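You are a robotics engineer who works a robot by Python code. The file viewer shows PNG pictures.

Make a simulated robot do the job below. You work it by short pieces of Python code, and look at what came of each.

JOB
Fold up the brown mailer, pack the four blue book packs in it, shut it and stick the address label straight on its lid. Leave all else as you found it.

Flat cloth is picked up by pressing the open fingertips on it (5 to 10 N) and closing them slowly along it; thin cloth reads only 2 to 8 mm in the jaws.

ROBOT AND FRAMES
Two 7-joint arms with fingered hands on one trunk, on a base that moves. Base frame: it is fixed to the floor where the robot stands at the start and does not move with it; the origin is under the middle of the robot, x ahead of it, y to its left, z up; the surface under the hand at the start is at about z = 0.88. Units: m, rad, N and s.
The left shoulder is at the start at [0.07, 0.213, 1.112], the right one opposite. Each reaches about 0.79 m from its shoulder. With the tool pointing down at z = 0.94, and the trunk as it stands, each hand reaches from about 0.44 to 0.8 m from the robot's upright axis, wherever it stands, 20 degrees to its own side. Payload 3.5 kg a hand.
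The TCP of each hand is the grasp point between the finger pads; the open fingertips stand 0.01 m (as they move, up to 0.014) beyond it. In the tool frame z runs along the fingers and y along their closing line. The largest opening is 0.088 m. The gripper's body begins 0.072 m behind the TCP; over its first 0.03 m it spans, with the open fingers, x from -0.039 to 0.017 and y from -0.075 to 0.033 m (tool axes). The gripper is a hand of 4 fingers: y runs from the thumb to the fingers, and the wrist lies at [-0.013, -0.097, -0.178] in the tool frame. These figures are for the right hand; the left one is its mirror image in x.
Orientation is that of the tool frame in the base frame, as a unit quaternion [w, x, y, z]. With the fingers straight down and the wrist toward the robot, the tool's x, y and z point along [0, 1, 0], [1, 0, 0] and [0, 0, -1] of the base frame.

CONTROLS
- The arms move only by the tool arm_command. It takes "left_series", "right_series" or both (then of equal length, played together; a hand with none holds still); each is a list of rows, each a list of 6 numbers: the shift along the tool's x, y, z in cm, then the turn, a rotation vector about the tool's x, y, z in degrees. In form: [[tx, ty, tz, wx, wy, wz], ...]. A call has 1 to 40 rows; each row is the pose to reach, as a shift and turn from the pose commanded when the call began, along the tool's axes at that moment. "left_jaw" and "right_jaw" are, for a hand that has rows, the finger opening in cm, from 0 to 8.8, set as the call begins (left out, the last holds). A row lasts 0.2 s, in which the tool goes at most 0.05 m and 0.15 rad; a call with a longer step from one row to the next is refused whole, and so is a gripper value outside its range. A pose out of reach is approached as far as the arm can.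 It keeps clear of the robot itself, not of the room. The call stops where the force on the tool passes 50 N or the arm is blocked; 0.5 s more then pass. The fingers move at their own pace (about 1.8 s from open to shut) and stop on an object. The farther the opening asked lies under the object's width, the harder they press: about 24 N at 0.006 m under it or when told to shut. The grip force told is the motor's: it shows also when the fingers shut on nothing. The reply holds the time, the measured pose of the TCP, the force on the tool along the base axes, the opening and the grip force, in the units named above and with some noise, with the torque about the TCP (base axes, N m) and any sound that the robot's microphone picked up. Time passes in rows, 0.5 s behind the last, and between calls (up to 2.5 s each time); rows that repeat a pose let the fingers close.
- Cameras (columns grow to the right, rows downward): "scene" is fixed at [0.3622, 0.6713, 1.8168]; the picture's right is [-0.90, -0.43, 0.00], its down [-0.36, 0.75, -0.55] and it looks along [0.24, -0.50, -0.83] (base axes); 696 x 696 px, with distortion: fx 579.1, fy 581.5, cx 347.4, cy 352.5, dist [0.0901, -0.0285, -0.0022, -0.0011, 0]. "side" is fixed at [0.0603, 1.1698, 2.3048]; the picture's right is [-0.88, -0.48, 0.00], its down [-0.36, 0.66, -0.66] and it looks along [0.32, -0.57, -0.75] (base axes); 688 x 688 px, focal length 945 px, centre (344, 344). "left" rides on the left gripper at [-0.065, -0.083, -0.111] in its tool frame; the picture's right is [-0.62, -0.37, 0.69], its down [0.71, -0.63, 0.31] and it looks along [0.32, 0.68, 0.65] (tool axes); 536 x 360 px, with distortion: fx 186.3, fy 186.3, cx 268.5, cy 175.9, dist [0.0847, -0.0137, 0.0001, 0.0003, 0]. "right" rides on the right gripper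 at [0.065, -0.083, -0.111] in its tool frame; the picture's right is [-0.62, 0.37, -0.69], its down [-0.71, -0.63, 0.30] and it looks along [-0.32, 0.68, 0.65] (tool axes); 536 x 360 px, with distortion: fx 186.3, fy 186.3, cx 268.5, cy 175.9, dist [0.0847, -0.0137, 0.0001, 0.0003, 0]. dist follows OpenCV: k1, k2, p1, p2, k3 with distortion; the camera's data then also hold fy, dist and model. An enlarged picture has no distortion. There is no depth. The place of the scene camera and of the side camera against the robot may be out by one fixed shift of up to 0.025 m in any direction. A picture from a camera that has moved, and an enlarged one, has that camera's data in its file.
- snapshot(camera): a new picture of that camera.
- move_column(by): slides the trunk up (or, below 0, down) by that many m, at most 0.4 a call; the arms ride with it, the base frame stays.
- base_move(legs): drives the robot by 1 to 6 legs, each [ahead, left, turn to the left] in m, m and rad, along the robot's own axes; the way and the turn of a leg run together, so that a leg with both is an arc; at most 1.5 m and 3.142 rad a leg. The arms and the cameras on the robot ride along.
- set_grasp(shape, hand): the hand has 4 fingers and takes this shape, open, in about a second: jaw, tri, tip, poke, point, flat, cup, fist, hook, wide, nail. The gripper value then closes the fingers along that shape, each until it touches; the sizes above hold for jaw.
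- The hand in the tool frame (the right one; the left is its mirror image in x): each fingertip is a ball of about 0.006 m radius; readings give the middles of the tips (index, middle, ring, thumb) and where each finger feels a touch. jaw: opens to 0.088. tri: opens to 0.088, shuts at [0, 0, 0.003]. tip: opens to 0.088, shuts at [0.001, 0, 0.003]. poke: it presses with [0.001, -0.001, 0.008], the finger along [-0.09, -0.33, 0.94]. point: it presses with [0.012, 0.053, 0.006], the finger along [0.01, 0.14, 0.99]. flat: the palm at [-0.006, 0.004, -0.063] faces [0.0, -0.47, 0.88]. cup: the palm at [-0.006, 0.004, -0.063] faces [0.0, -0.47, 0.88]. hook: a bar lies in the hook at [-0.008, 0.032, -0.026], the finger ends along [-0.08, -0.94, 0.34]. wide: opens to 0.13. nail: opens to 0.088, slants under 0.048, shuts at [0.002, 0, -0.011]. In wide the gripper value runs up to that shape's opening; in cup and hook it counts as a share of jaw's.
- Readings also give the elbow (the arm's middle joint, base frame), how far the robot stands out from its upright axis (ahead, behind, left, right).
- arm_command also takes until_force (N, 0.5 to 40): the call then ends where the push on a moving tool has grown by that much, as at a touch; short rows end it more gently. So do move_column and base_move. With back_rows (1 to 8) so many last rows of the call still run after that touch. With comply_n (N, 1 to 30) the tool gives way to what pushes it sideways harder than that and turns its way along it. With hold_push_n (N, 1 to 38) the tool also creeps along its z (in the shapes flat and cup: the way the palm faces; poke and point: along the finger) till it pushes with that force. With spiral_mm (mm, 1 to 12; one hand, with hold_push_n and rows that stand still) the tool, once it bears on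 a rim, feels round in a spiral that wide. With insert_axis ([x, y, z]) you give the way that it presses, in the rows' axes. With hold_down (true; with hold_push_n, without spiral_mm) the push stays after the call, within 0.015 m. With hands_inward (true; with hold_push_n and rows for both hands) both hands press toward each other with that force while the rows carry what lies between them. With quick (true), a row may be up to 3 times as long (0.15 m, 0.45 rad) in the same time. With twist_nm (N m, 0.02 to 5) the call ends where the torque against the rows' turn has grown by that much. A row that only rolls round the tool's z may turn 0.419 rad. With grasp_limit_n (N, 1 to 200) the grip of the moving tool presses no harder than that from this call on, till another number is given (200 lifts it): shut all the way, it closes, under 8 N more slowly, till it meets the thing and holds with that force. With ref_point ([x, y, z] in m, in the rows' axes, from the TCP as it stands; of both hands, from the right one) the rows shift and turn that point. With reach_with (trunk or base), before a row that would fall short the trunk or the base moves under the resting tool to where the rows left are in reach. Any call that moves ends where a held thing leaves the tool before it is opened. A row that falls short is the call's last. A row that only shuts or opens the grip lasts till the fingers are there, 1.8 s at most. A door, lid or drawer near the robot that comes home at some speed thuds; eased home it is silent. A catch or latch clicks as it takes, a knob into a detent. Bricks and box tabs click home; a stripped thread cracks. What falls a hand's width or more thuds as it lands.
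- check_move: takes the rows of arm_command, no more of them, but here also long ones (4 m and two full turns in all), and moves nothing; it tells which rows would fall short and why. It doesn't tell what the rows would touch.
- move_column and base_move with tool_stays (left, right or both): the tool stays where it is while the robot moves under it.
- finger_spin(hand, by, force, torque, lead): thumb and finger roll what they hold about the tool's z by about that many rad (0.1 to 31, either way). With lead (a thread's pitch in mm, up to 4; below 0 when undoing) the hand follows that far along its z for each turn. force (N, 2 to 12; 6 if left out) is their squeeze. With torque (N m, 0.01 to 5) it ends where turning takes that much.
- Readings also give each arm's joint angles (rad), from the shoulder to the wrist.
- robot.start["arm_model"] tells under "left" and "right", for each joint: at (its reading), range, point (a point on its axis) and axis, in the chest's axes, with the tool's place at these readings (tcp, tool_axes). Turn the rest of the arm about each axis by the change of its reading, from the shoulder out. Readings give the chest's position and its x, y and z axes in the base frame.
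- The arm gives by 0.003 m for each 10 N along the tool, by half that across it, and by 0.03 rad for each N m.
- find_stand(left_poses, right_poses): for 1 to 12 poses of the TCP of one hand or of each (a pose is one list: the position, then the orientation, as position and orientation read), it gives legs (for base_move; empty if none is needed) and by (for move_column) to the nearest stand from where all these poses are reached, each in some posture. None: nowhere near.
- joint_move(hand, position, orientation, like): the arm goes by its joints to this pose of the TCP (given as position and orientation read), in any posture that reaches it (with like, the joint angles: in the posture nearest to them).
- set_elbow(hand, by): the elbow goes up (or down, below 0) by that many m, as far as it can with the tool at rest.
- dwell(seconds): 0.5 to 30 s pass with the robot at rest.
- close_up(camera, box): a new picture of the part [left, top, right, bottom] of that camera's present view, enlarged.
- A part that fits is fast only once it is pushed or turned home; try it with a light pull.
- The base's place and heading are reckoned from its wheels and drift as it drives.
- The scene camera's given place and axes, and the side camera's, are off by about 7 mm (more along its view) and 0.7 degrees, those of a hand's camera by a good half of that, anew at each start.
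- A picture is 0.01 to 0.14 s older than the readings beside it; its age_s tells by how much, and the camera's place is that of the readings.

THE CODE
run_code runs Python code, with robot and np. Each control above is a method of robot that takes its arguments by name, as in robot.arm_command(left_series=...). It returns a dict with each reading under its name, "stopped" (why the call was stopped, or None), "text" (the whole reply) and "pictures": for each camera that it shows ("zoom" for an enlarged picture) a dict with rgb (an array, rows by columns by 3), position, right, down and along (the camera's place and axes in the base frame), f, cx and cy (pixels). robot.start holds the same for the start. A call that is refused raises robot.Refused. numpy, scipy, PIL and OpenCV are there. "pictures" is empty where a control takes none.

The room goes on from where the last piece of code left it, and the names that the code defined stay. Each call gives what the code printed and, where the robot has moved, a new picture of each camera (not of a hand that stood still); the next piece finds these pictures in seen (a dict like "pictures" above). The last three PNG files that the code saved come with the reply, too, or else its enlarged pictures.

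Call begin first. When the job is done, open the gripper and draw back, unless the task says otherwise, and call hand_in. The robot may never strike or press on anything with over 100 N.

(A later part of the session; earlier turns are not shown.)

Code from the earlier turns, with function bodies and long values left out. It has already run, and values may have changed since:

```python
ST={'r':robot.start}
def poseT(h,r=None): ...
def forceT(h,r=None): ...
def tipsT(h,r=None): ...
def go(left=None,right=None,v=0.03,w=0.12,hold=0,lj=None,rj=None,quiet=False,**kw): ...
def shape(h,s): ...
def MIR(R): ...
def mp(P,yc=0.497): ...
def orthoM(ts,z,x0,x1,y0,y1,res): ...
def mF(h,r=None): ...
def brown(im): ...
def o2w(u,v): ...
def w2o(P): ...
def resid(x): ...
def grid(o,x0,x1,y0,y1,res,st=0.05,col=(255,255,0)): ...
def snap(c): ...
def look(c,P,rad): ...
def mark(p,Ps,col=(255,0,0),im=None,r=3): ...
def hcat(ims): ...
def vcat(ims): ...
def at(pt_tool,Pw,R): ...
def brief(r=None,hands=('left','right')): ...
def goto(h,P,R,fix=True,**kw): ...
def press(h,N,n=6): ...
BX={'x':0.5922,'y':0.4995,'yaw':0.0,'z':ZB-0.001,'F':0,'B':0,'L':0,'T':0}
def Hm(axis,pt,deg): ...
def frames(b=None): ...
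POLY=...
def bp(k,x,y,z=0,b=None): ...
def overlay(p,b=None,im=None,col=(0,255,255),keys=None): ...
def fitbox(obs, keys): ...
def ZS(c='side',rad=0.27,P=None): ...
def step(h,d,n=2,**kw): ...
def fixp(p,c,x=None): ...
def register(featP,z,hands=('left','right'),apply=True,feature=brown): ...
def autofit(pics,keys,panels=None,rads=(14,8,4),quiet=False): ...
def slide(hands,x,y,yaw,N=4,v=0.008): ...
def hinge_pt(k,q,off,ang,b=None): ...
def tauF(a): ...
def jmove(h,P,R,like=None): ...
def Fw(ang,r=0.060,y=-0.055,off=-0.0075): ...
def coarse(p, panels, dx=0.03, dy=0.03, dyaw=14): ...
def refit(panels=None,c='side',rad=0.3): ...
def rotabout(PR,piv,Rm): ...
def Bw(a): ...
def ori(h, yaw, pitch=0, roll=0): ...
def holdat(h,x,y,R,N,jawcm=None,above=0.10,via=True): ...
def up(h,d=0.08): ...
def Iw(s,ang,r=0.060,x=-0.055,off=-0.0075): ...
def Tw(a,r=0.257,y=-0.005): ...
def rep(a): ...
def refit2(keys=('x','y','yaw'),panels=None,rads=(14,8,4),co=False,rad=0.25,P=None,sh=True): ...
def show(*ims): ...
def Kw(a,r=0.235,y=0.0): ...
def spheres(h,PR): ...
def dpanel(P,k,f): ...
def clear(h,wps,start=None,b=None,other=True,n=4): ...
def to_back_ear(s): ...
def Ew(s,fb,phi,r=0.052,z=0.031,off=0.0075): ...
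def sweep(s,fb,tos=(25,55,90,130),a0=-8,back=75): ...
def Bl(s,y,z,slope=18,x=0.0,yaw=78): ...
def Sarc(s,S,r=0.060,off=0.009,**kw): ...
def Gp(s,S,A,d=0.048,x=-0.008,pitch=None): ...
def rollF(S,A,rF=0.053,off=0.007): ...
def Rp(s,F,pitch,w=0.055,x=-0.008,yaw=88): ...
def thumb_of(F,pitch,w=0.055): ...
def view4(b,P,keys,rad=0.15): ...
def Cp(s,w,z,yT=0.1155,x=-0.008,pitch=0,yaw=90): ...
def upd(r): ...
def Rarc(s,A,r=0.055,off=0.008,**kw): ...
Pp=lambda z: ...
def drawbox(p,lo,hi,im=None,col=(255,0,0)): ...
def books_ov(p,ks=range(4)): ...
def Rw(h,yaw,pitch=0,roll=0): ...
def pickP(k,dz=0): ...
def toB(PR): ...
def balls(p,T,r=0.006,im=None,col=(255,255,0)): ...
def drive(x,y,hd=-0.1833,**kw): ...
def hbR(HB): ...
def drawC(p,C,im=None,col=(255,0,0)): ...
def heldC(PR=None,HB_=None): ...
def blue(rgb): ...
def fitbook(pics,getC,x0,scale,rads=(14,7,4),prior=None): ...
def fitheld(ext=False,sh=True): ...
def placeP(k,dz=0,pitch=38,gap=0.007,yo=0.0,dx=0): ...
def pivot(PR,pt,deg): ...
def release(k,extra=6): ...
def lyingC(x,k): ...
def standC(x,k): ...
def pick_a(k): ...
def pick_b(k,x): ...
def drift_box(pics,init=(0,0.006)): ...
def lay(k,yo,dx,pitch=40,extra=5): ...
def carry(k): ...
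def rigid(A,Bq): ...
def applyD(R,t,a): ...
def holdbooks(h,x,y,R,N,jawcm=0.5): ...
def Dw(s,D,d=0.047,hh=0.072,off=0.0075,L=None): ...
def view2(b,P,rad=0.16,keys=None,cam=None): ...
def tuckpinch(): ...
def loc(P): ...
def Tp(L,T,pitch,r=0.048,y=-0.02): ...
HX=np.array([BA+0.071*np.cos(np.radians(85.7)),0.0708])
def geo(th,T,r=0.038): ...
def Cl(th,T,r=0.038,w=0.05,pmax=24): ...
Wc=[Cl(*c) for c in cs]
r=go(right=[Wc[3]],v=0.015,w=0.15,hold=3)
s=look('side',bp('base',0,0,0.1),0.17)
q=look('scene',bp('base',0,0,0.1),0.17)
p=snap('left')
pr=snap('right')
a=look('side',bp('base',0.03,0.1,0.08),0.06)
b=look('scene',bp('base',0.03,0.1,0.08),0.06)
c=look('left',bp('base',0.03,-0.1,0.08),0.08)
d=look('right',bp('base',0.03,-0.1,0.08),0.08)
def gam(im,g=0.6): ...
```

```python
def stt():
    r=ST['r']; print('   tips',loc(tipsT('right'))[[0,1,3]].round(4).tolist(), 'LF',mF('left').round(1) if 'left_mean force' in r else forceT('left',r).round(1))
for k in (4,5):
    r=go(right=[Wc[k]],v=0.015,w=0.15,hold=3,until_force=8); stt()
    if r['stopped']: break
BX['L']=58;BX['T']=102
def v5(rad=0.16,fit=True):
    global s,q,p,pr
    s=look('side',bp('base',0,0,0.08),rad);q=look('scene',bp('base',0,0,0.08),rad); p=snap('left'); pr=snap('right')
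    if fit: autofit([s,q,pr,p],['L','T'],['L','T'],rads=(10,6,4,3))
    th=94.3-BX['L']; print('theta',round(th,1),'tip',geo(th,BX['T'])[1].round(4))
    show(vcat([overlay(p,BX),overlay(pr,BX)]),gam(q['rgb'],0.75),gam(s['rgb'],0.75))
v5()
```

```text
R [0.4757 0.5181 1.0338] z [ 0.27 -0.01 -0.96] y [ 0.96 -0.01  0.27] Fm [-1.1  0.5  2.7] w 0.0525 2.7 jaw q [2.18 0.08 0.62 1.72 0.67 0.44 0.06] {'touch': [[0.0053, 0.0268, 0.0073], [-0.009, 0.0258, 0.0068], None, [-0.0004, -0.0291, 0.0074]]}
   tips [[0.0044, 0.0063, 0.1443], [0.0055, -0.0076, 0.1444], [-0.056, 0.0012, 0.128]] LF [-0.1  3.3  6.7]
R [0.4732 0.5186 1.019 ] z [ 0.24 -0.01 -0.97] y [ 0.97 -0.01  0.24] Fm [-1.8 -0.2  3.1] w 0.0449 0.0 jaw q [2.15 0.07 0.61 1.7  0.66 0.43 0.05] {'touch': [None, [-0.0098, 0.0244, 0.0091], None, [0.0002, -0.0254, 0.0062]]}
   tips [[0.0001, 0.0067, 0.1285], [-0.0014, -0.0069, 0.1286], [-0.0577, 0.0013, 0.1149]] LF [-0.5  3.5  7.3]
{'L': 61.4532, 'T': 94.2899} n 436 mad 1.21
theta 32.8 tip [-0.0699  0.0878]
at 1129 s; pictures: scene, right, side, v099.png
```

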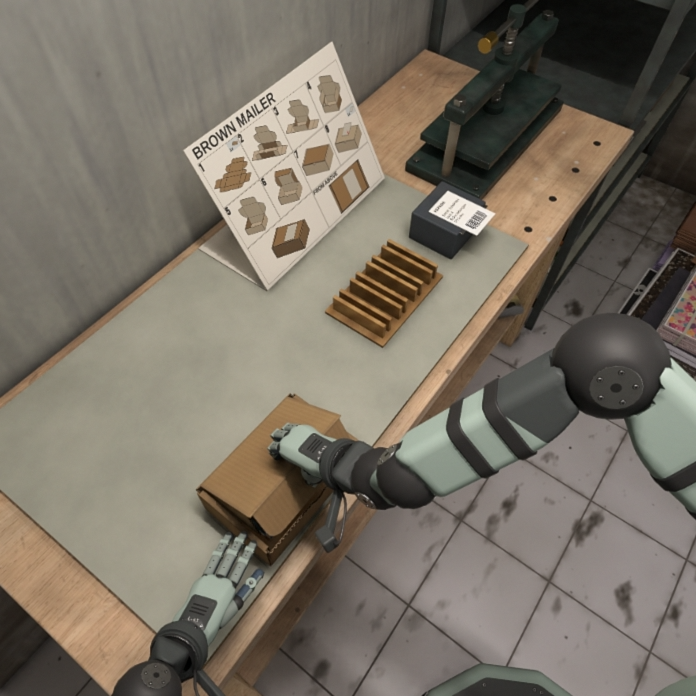

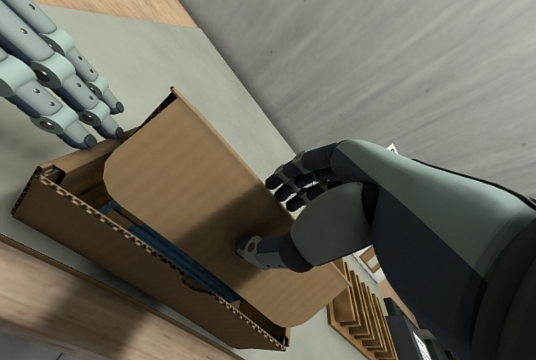

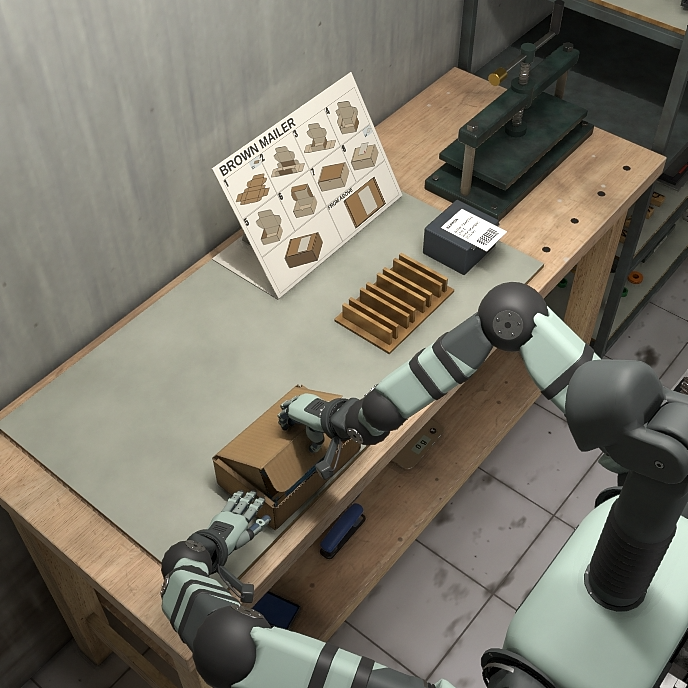

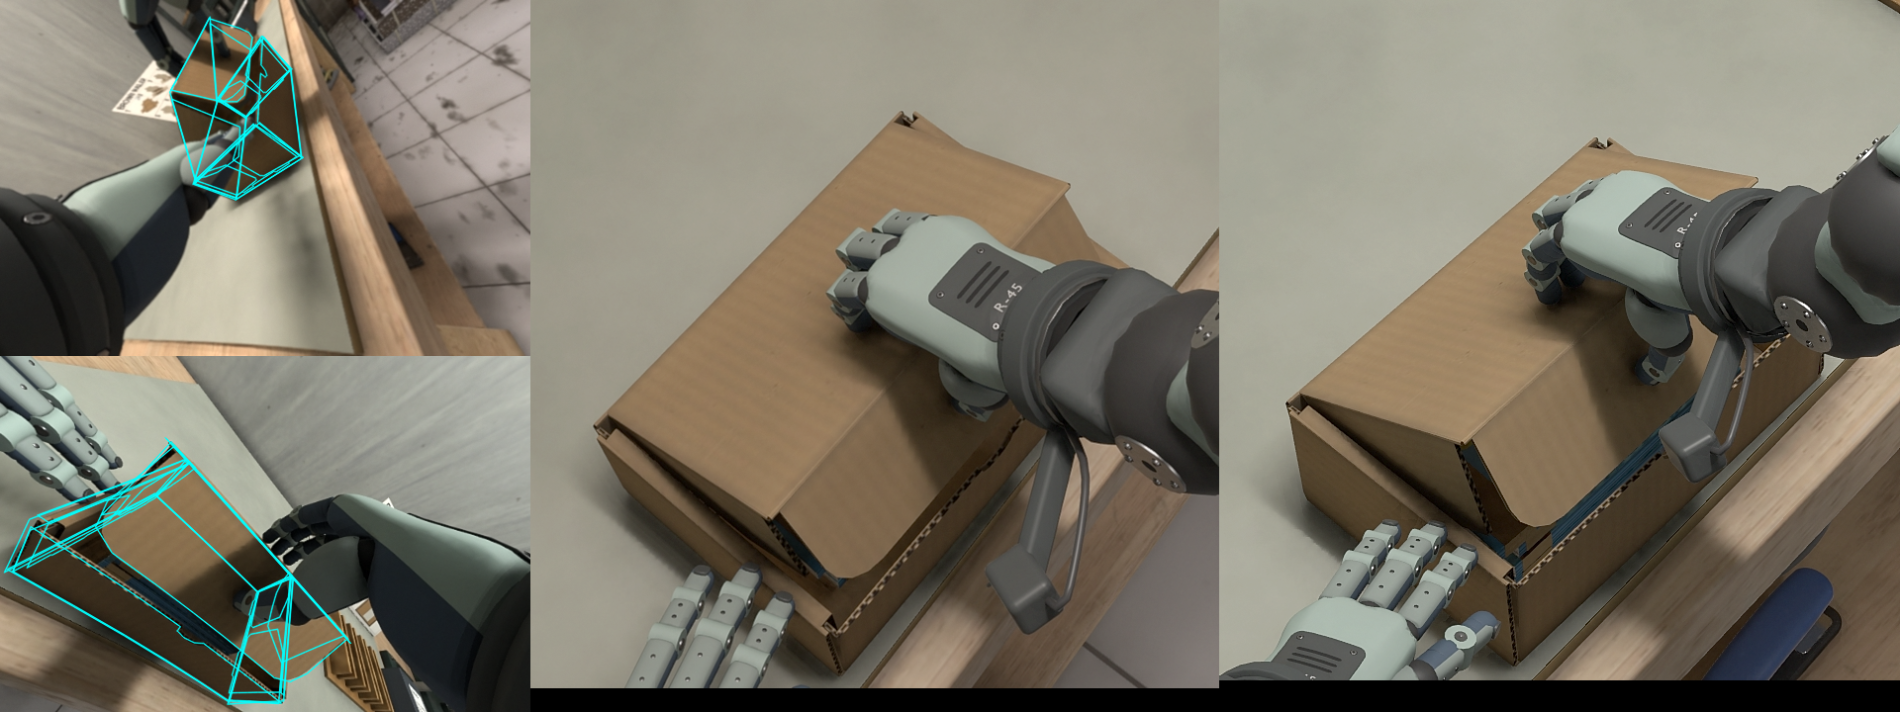

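```python
r=go(right=[Cl(32,113)],v=0.01,w=0.15,hold=3,until_force=8); stt()
BX['L']=63;BX['T']=102
v5()
```

```text
32 113 tip [-0.0504  0.0791] thumb [-0.0533  0.1059] pitch 14.75 14.75
R [0.4772 0.5175 1.0105] z [ 0.25 -0.01 -0.97] y [ 0.97 -0.03  0.25] Fm [-2.9  0.3  2.9] w 0.0481 0.1 jaw q [2.12 0.06 0.6  1.68 0.66 0.44 0.06] {'touch': [None, [-0.0108, 0.0244, 0.0085], None, [-0.0002, -0.0288, 0.0048]]}
   tips [[0.0042, 0.0053, 0.1201], [0.0024, -0.0083, 0.1201], [-0.0557, 0.0011, 0.105]] LF [0.  3.3 6.1]
{'L': 64.9087, 'T': 98.7096} n 397 mad 1.23
theta 29.4 tip [-0.0662  0.0772]
at 1130 s; pictures: scene, right, side, v100.png
```

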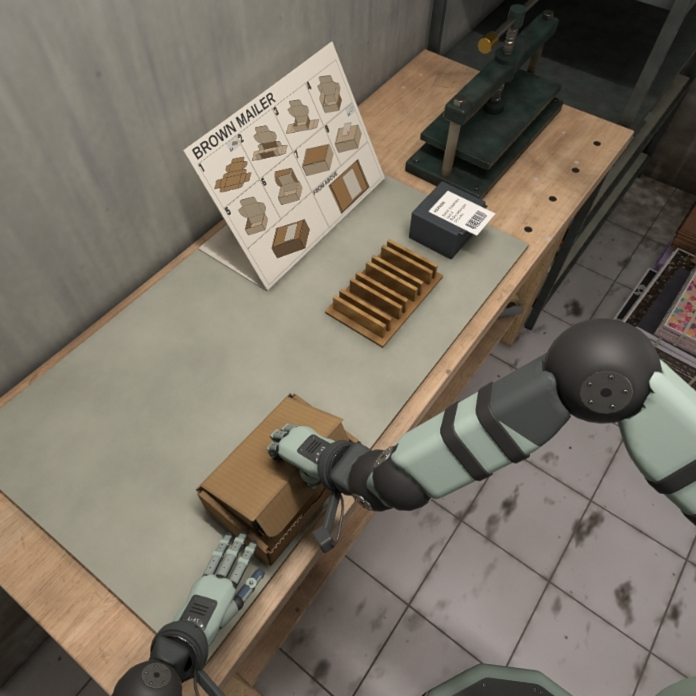

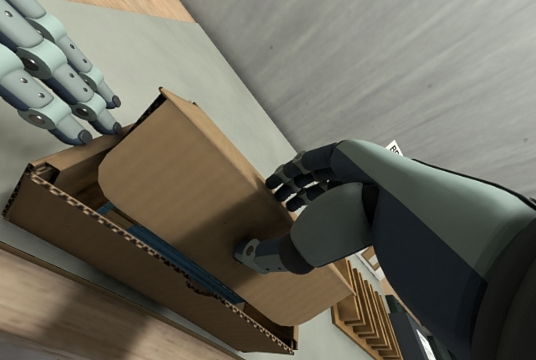

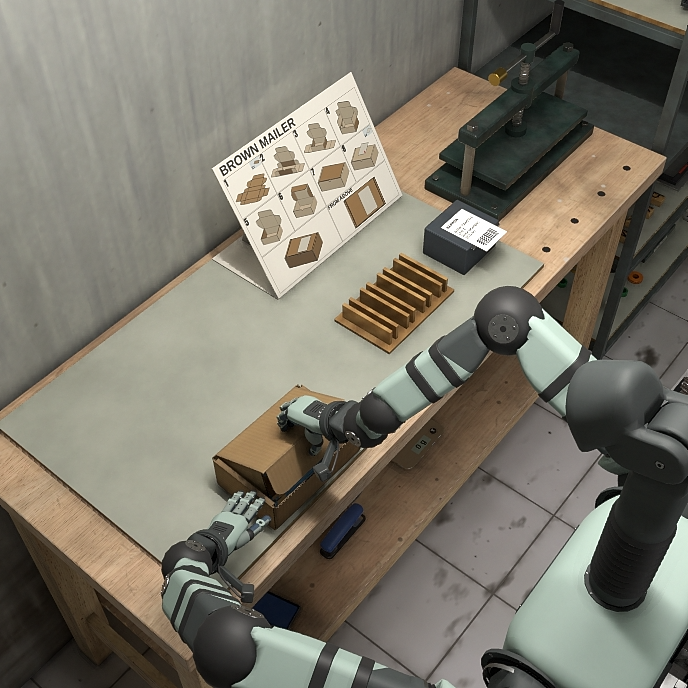

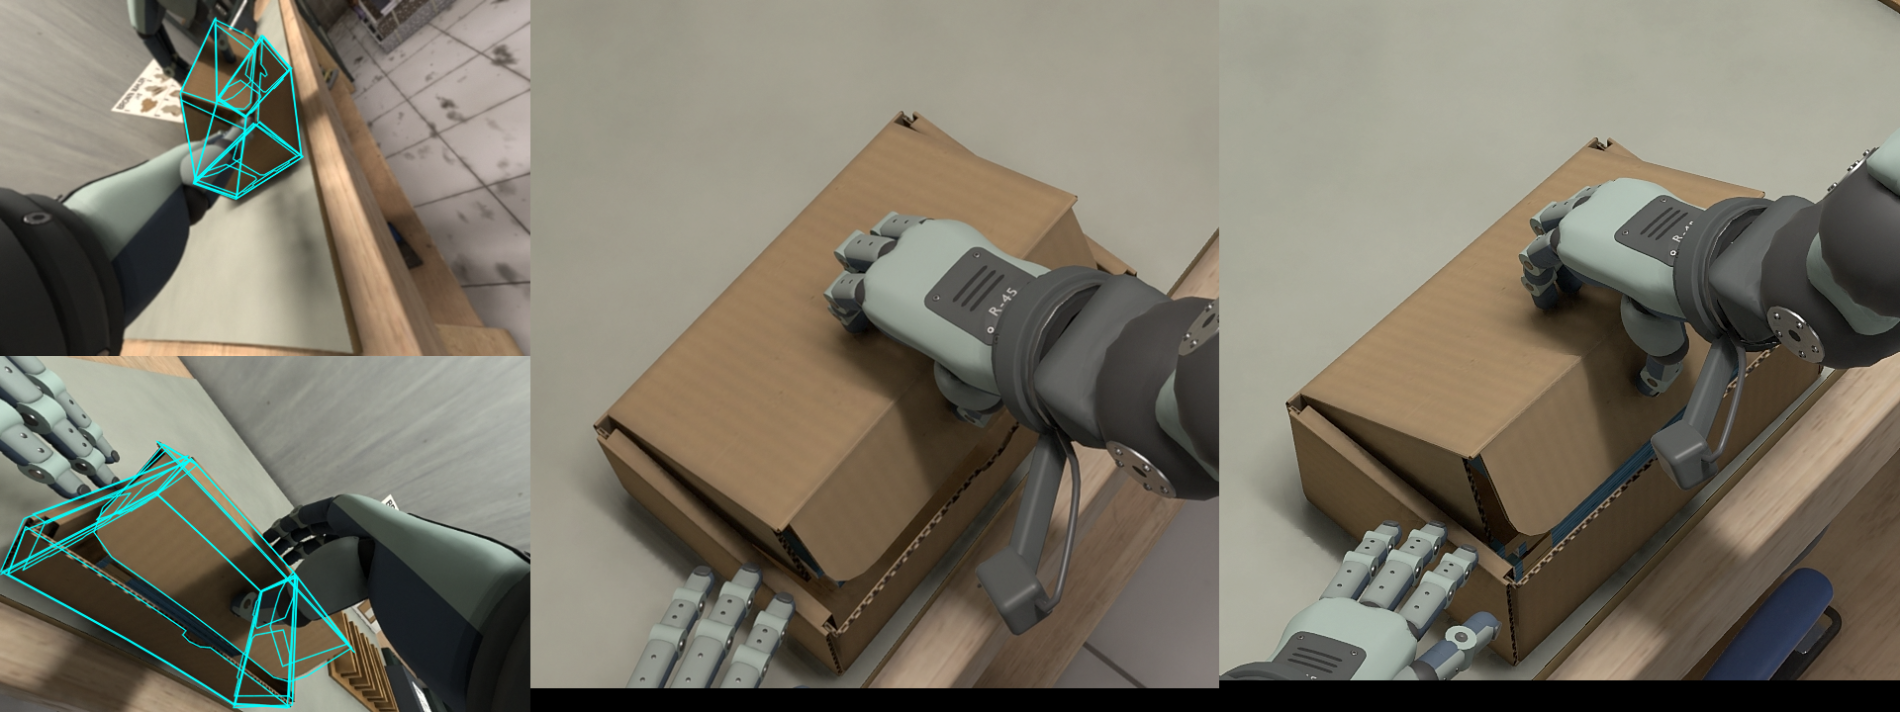

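```python
for c_ in ((28.5,113),(25,111)):
    r=go(right=[Cl(*c_)],v=0.01,w=0.15,hold=3,until_force=6); stt()
    if r['stopped']: break
BX['L']=72;BX['T']=99
v5()
```

```text
28.5 113 tip [-0.0507  0.0715] thumb [-0.0552  0.0981] pitch 18.25 18.25
R [0.4745 0.5182 1.0038] z [ 0.32 -0.   -0.95] y [ 0.95 -0.02  0.32] Fm [-2.5  0.7  2.2] w 0.0478 0.5 jaw q [2.1  0.05 0.59 1.72 0.66 0.56 0.1 ] {'touch': [None, [-0.0114, 0.025, 0.0089], None, [-0.0002, -0.029, 0.0057]]}
   tips [[0.0011, 0.0061, 0.1155], [-0.0005, -0.0075, 0.1153], [-0.0574, 0.0015, 0.096]] LF [-0.3  3.1  6.7]
25 111 tip [-0.0527  0.064 ] thumb [-0.0579  0.0904] pitch 22.25 22.25
R [0.4714 0.5162 0.9985] z [ 0.37 -0.01 -0.93] y [ 0.93 -0.03  0.37] Fm [-1.9  1.2  1.7] w 0.047 0.6 jaw q [2.08 0.03 0.58 1.76 0.7  0.67 0.16] {'touch': [None, [-0.0108, 0.0255, 0.009], None, [0.0003, -0.0271, 0.0047]]}
   tips [[-0.0023, 0.0037, 0.1119], [-0.004, -0.0099, 0.1116], [-0.0587, 0.0005, 0.09]] LF [-0.2  3.   6.9]
{'L': 70.7137, 'T': 105.817} n 409 mad 1.07
theta 23.6 tip [-0.0583  0.0614]
at 1132 s; pictures: scene, right, side, v101.png
```

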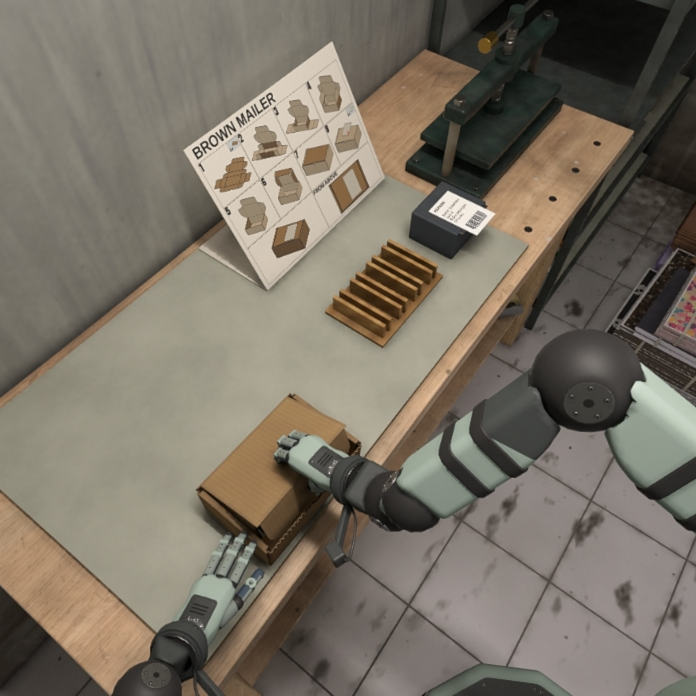

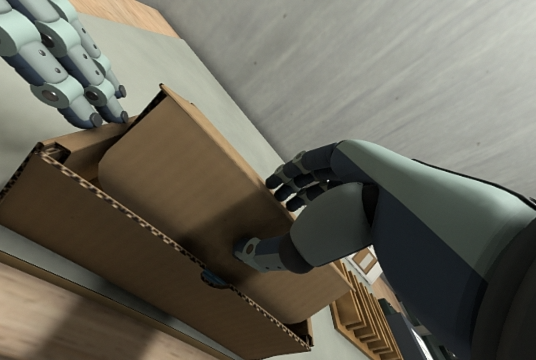

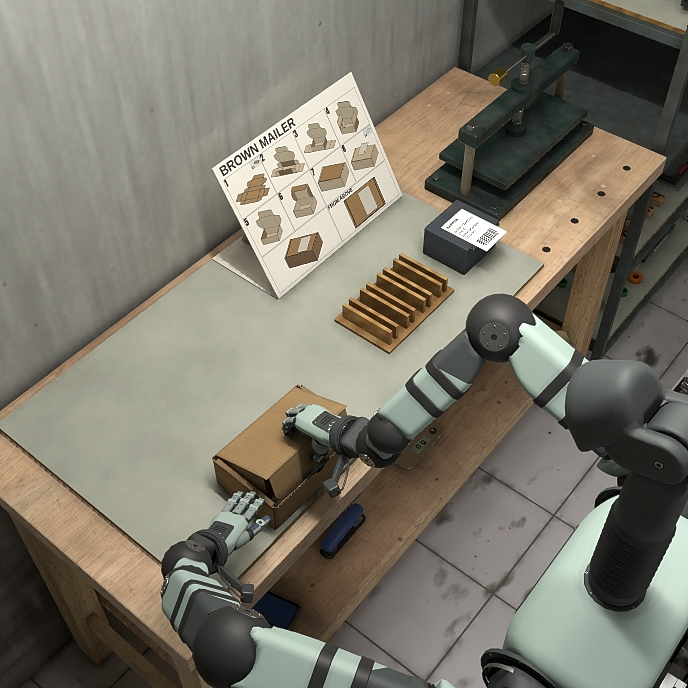

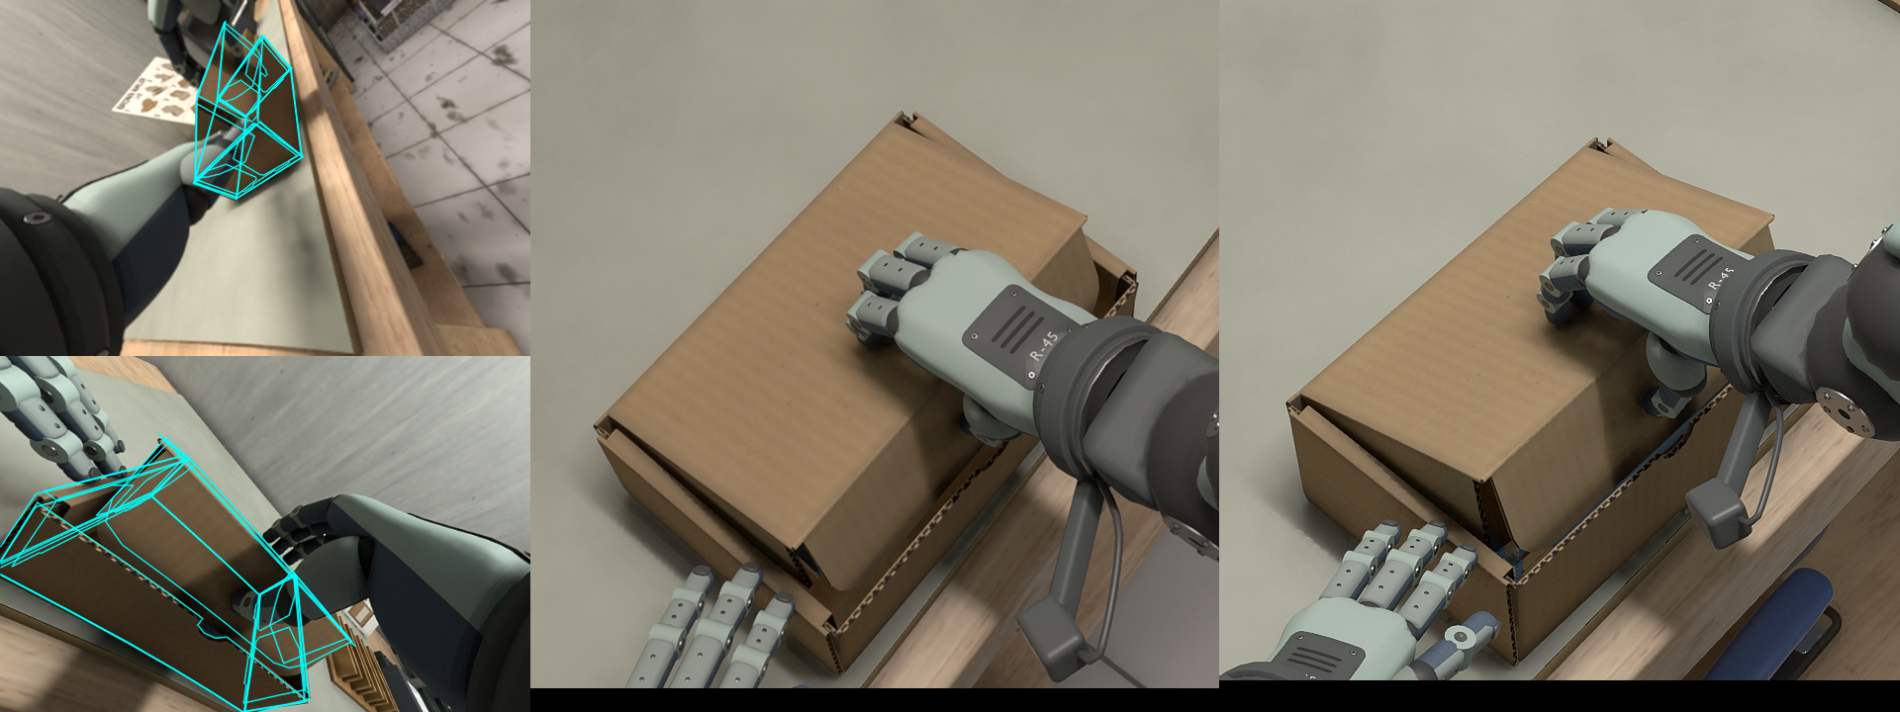

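```python
def Fp(x,th,pt,dz=0): return at([0,0.031,0.003],bp('base',x,0.0,HX[1]+(HX[0]-x)*np.tan(np.radians(th))+0.0066+dz),ori('right',0,pt))
print(poseT('right')[0],Fp(-0.004,23.6,22)[0])
for c_ in ((-0.011,19,9),(-0.02,13,0)):
    r=go(right=[Fp(*c_)],v=0.01,w=0.12,hold=3,until_force=10); stt()
    if r['stopped']: break
BX['L']=81;BX['T']=92
v5()
```

```text
[0.4714 0.5162 0.9985] [0.4675 0.5173 0.9967]
R [0.4596 0.5178 0.9991] z [ 0.16 -0.   -0.99] y [ 0.99 -0.01  0.16] Fm [0.4 0.  0.9] w 0.0498 0.1 jaw q [2.13 0.08 0.61 1.71 0.65 0.37 0.04] {'touch': [None, [-0.009, 0.0319, 0.0099], None, None]}
   tips [[-0.0105, 0.0063, 0.107], [-0.0089, -0.0084, 0.1067], [-0.0712, 0.0, 0.097]] LF [-0.5  4.   6.8]
R [0.4502 0.5169 0.9974] z [-0. -0. -1.] y [ 1.   -0.02 -0.  ] Fm [1.3 0.1 1.8] w 0.0496 0.0 jaw q [ 2.13  0.09  0.63  1.63  0.66  0.13 -0.01] {'touch': [None, [-0.0083, 0.0301, 0.0099], None, None]}
   tips [[-0.02, 0.005, 0.1002], [-0.0209, -0.0098, 0.1003], [-0.0815, -0.0009, 0.1002]] LF [-0.4  3.6  7.3]
{'L': 79.1059, 'T': 68.7876} n 305 mad 2.1
theta 15.2 tip [-0.0942  0.0547]
at 1135 s; pictures: scene, right, side, v102.png
```

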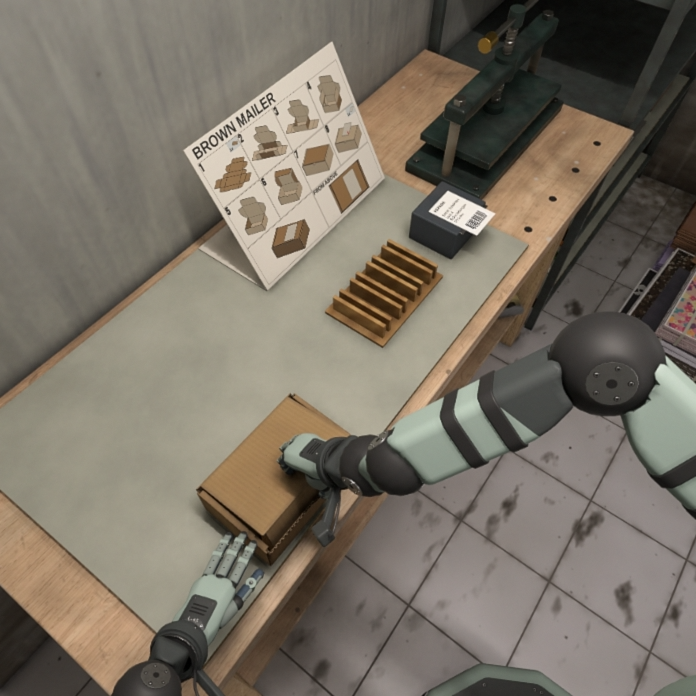

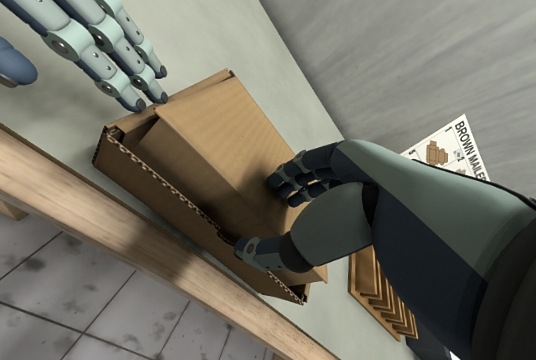

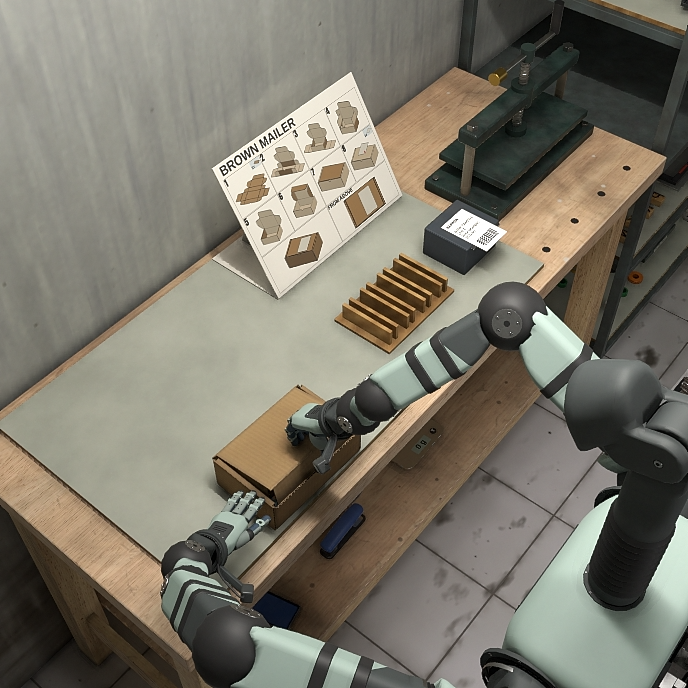

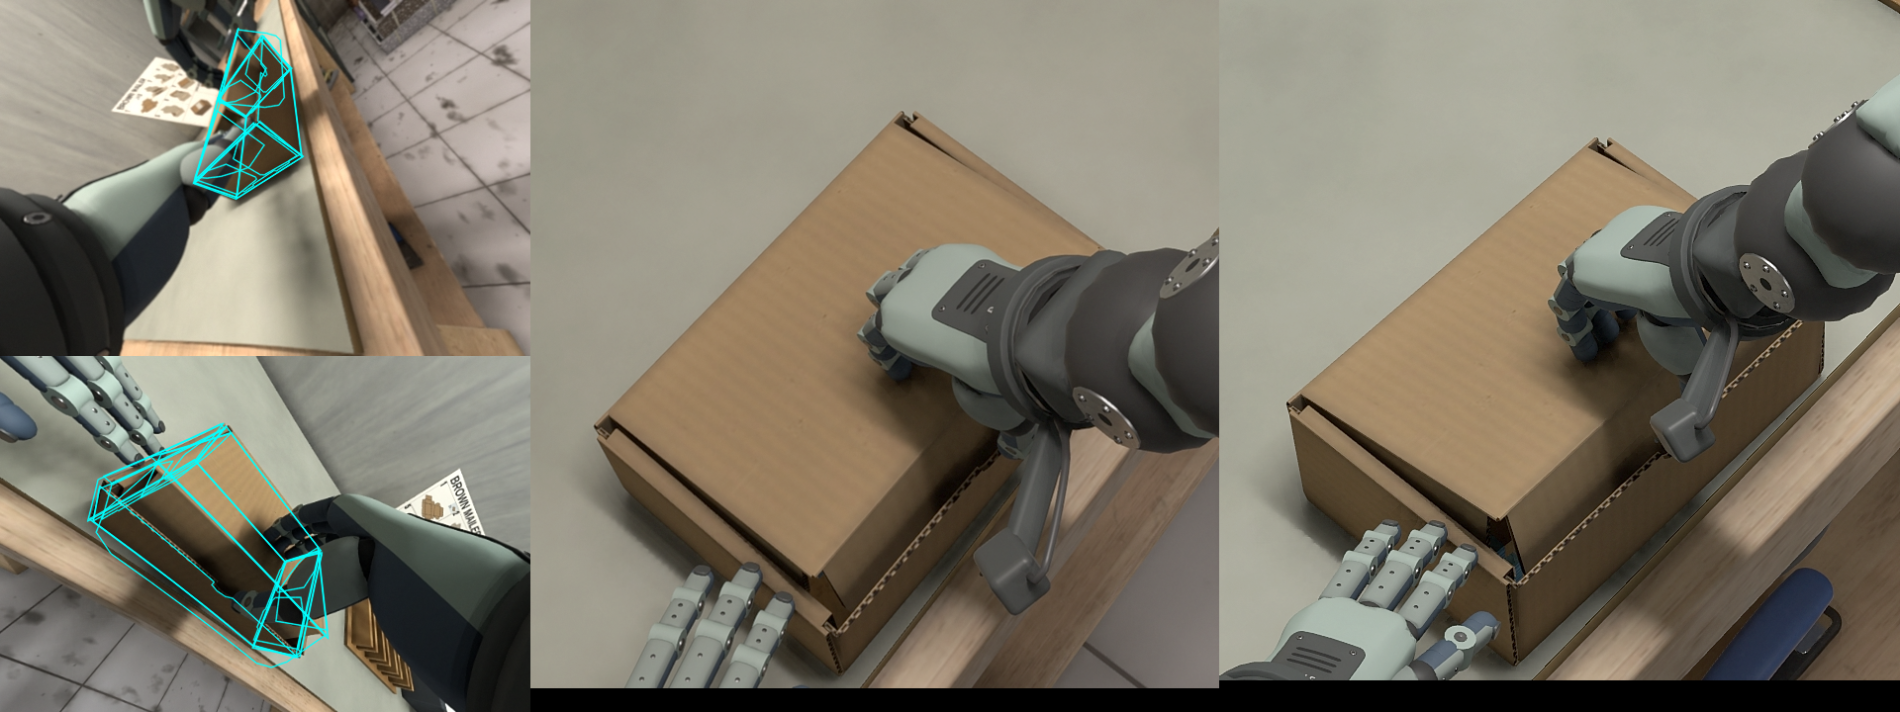

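```python
BX['T']=90
for c_ in ((-0.026,8,-5),(-0.03,4,-6),(-0.032,1.5,-6),(-0.032,0,-6)):
    r=go(right=[Fp(*c_)],v=0.008,w=0.12,hold=3,until_force=8); stt()
    if r['stopped']: break
BX['L']=93
v5(fit=False)
```

```text
R [0.4452 0.5175 0.9898] z [-0.09  0.01 -1.  ] y [ 1.   -0.02 -0.09] Fm [0.6 0.1 1.4] w 0.0493 0.0 jaw q [ 2.11  0.09  0.63  1.58  0.66  0.03 -0.03] {'touch': [[0.0084, 0.0332, 0.0101], None, None, None]}
   tips [[-0.0253, 0.0053, 0.09], [-0.0271, -0.0086, 0.0901], [-0.0866, -0.0002, 0.0952]] LF [-0.4  3.5  6.9]
R [0.4408 0.5183 0.983 ] z [-0.1  -0.   -0.99] y [ 0.99 -0.02 -0.1 ] Fm [0.5 0.  1. ] w 0.0497 0.0 jaw q [ 2.1   0.08  0.63  1.58  0.66  0.02 -0.03] {'touch': [[0.008, 0.034, 0.0106], None, None, None]}
   tips [[-0.0299, 0.0062, 0.0825], [-0.0316, -0.0077, 0.0828], [-0.0911, 0.0003, 0.089]] LF [-0.2  3.   7. ]
R [0.4379 0.5184 0.9824] z [-0.1   0.   -0.99] y [ 0.99 -0.02 -0.1 ] Fm [0.3 0.2 1.3] w 0.0497 0.0 jaw q [ 2.1   0.08  0.63  1.59  0.66  0.03 -0.03] {'touch': [[0.0081, 0.0331, 0.0092], None, None, None]}
   tips [[-0.0329, 0.0063, 0.082], [-0.0345, -0.0076, 0.0823], [-0.094, 0.0002, 0.0884]] LF [-0.6  3.4  7.2]
R [0.4402 0.5186 0.9764] z [-0.1   0.   -0.99] y [ 0.99 -0.03 -0.1 ] Fm [0.4 0.2 0.6] w 0.049 0.1 jaw q [ 2.08  0.08  0.62  1.57  0.66  0.04 -0.02] 
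   tips [[-0.0322, 0.0063, 0.0759], [-0.0323, -0.0077, 0.0762], [-0.0917, 0.0008, 0.0824]] LF [-1.   3.5  6.7]
theta 1.3 tip [-0.0623  0.0099]
at 1140 s; pictures: scene, right, side, v103.png
```

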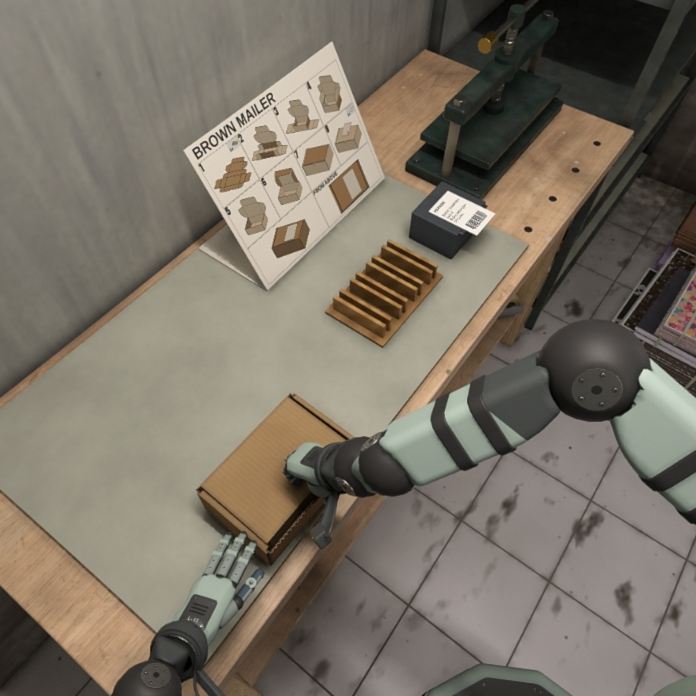

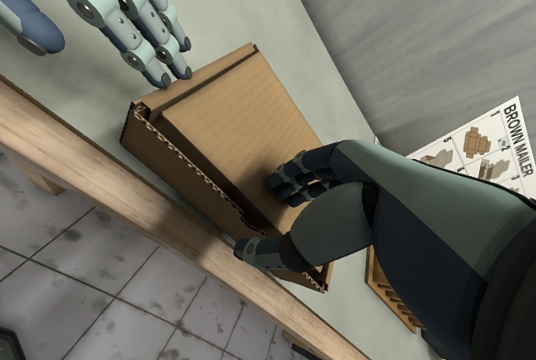

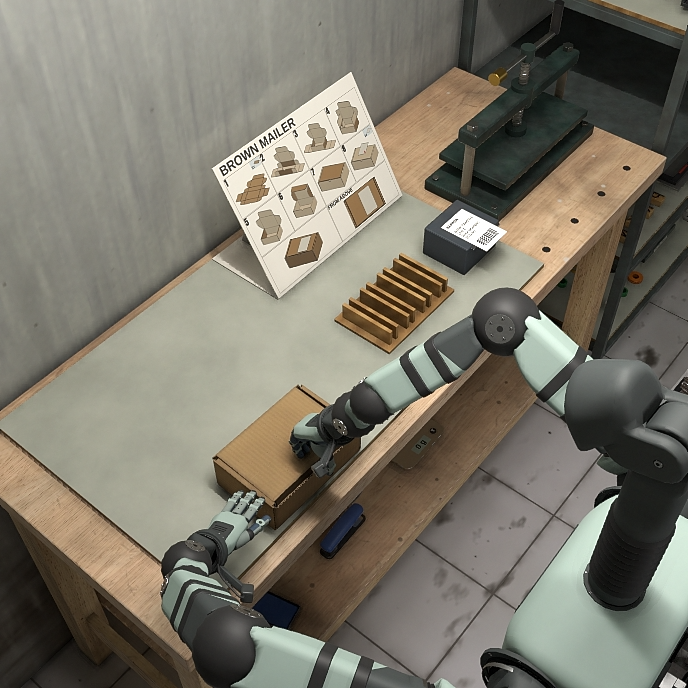

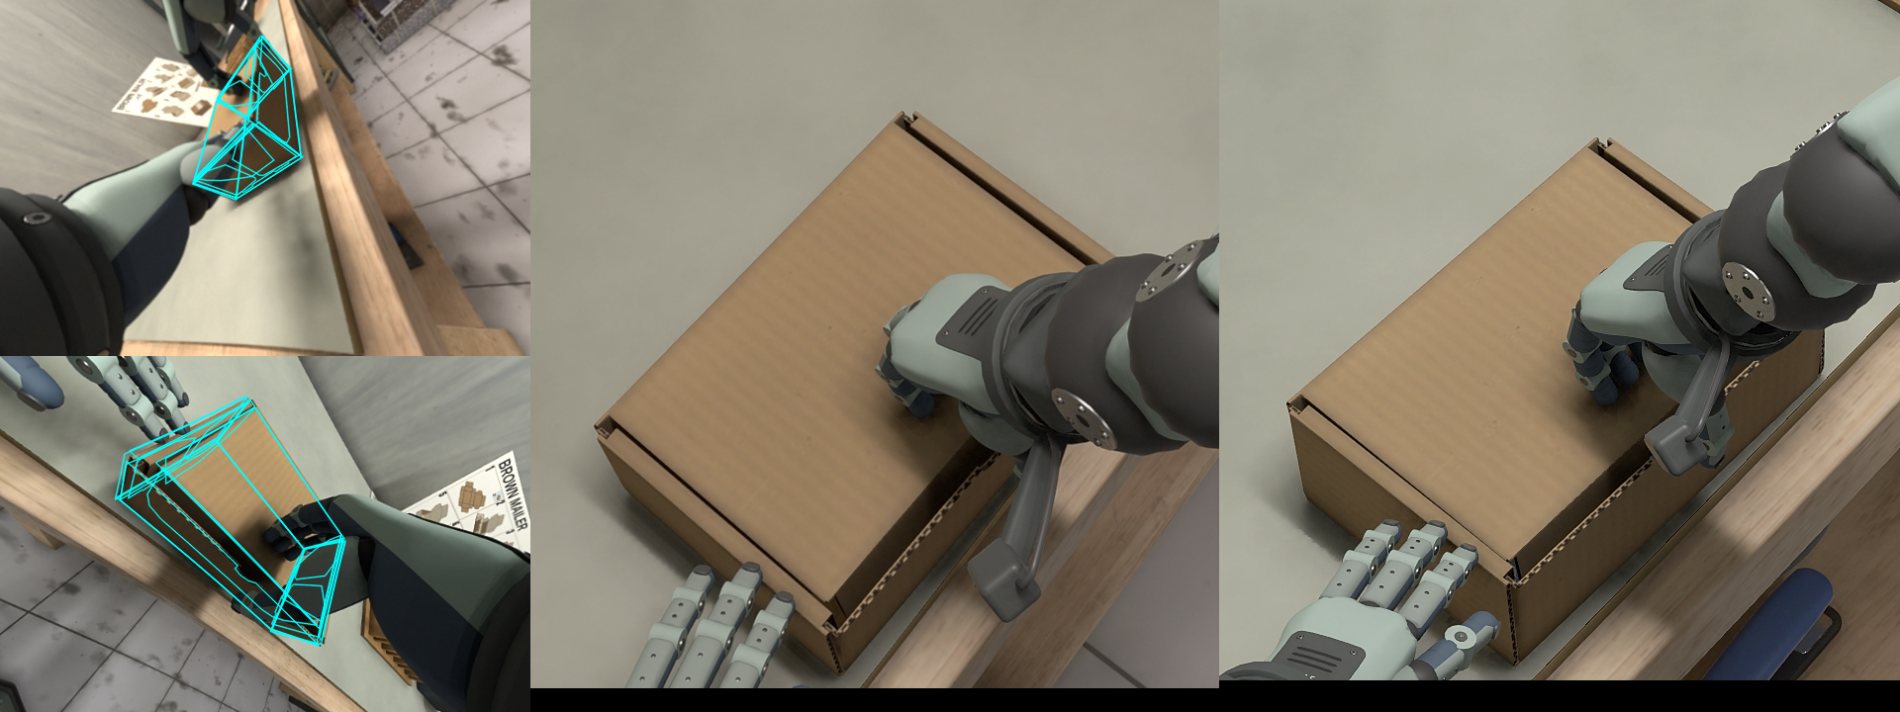

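```python
r=go(right=[Fp(-0.032,0,-6,-0.012)],v=0.005,w=0.12,hold=3,until_force=5); stt()
r=upd(robot.dwell(seconds=1.0)); brief(r); stt()
BX['L']=97
v5(fit=False)
```

```text
R [0.4412 0.5183 0.974 ] z [-0.1  0.  -1. ] y [ 0.99 -0.03 -0.1 ] F [-0.1 -0.6  1.4] w 0.0497 0.1 jaw q [ 2.08  0.08  0.62  1.58  0.65  0.05 -0.02] {'touch': [[0.0075, 0.033, 0.0099], None, None, None]}
  > stopped in row 3 (right hand): the force on the tool changed by as much as was asked; the commanded pose now lies on the row's line, as far along as the tool got
   tips [[-0.0291, 0.005, 0.0742], [-0.0312, -0.008, 0.0741], [-0.0907, 0.0005, 0.0797]] LF [-1.   3.5  6.7]
L [0.4378 0.7043 0.9364] z [ 0.07 -0.16 -0.99] y [ 0.37 -0.91  0.17] Fm [0.2 0.7 2.4] w 0.0 0.1 flat q [ 1.83  0.41  0.48  1.33 -0.27 -0.44 -1.38] {'touch': [None, [0.0059, 0.0939, -0.0135], None, None]}
R [0.4394 0.5179 0.9754] z [-0.11  0.   -0.99] y [ 0.99 -0.03 -0.11] Fm [ 0.2 -0.3  2.6] w 0.0507 0.0 jaw q [ 2.09  0.08  0.62  1.58  0.65  0.03 -0.02] {'touch': [[0.0084, 0.0336, 0.0108], None, None, None]}
   tips [[-0.0317, 0.0049, 0.0743], [-0.0331, -0.0084, 0.0751], [-0.0925, 0.0001, 0.0815]] LF [0.2 0.7 2.4]
theta -2.7 tip [-0.0578  0.0005]
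at 1142 s; pictures: scene, side, v104.png
```

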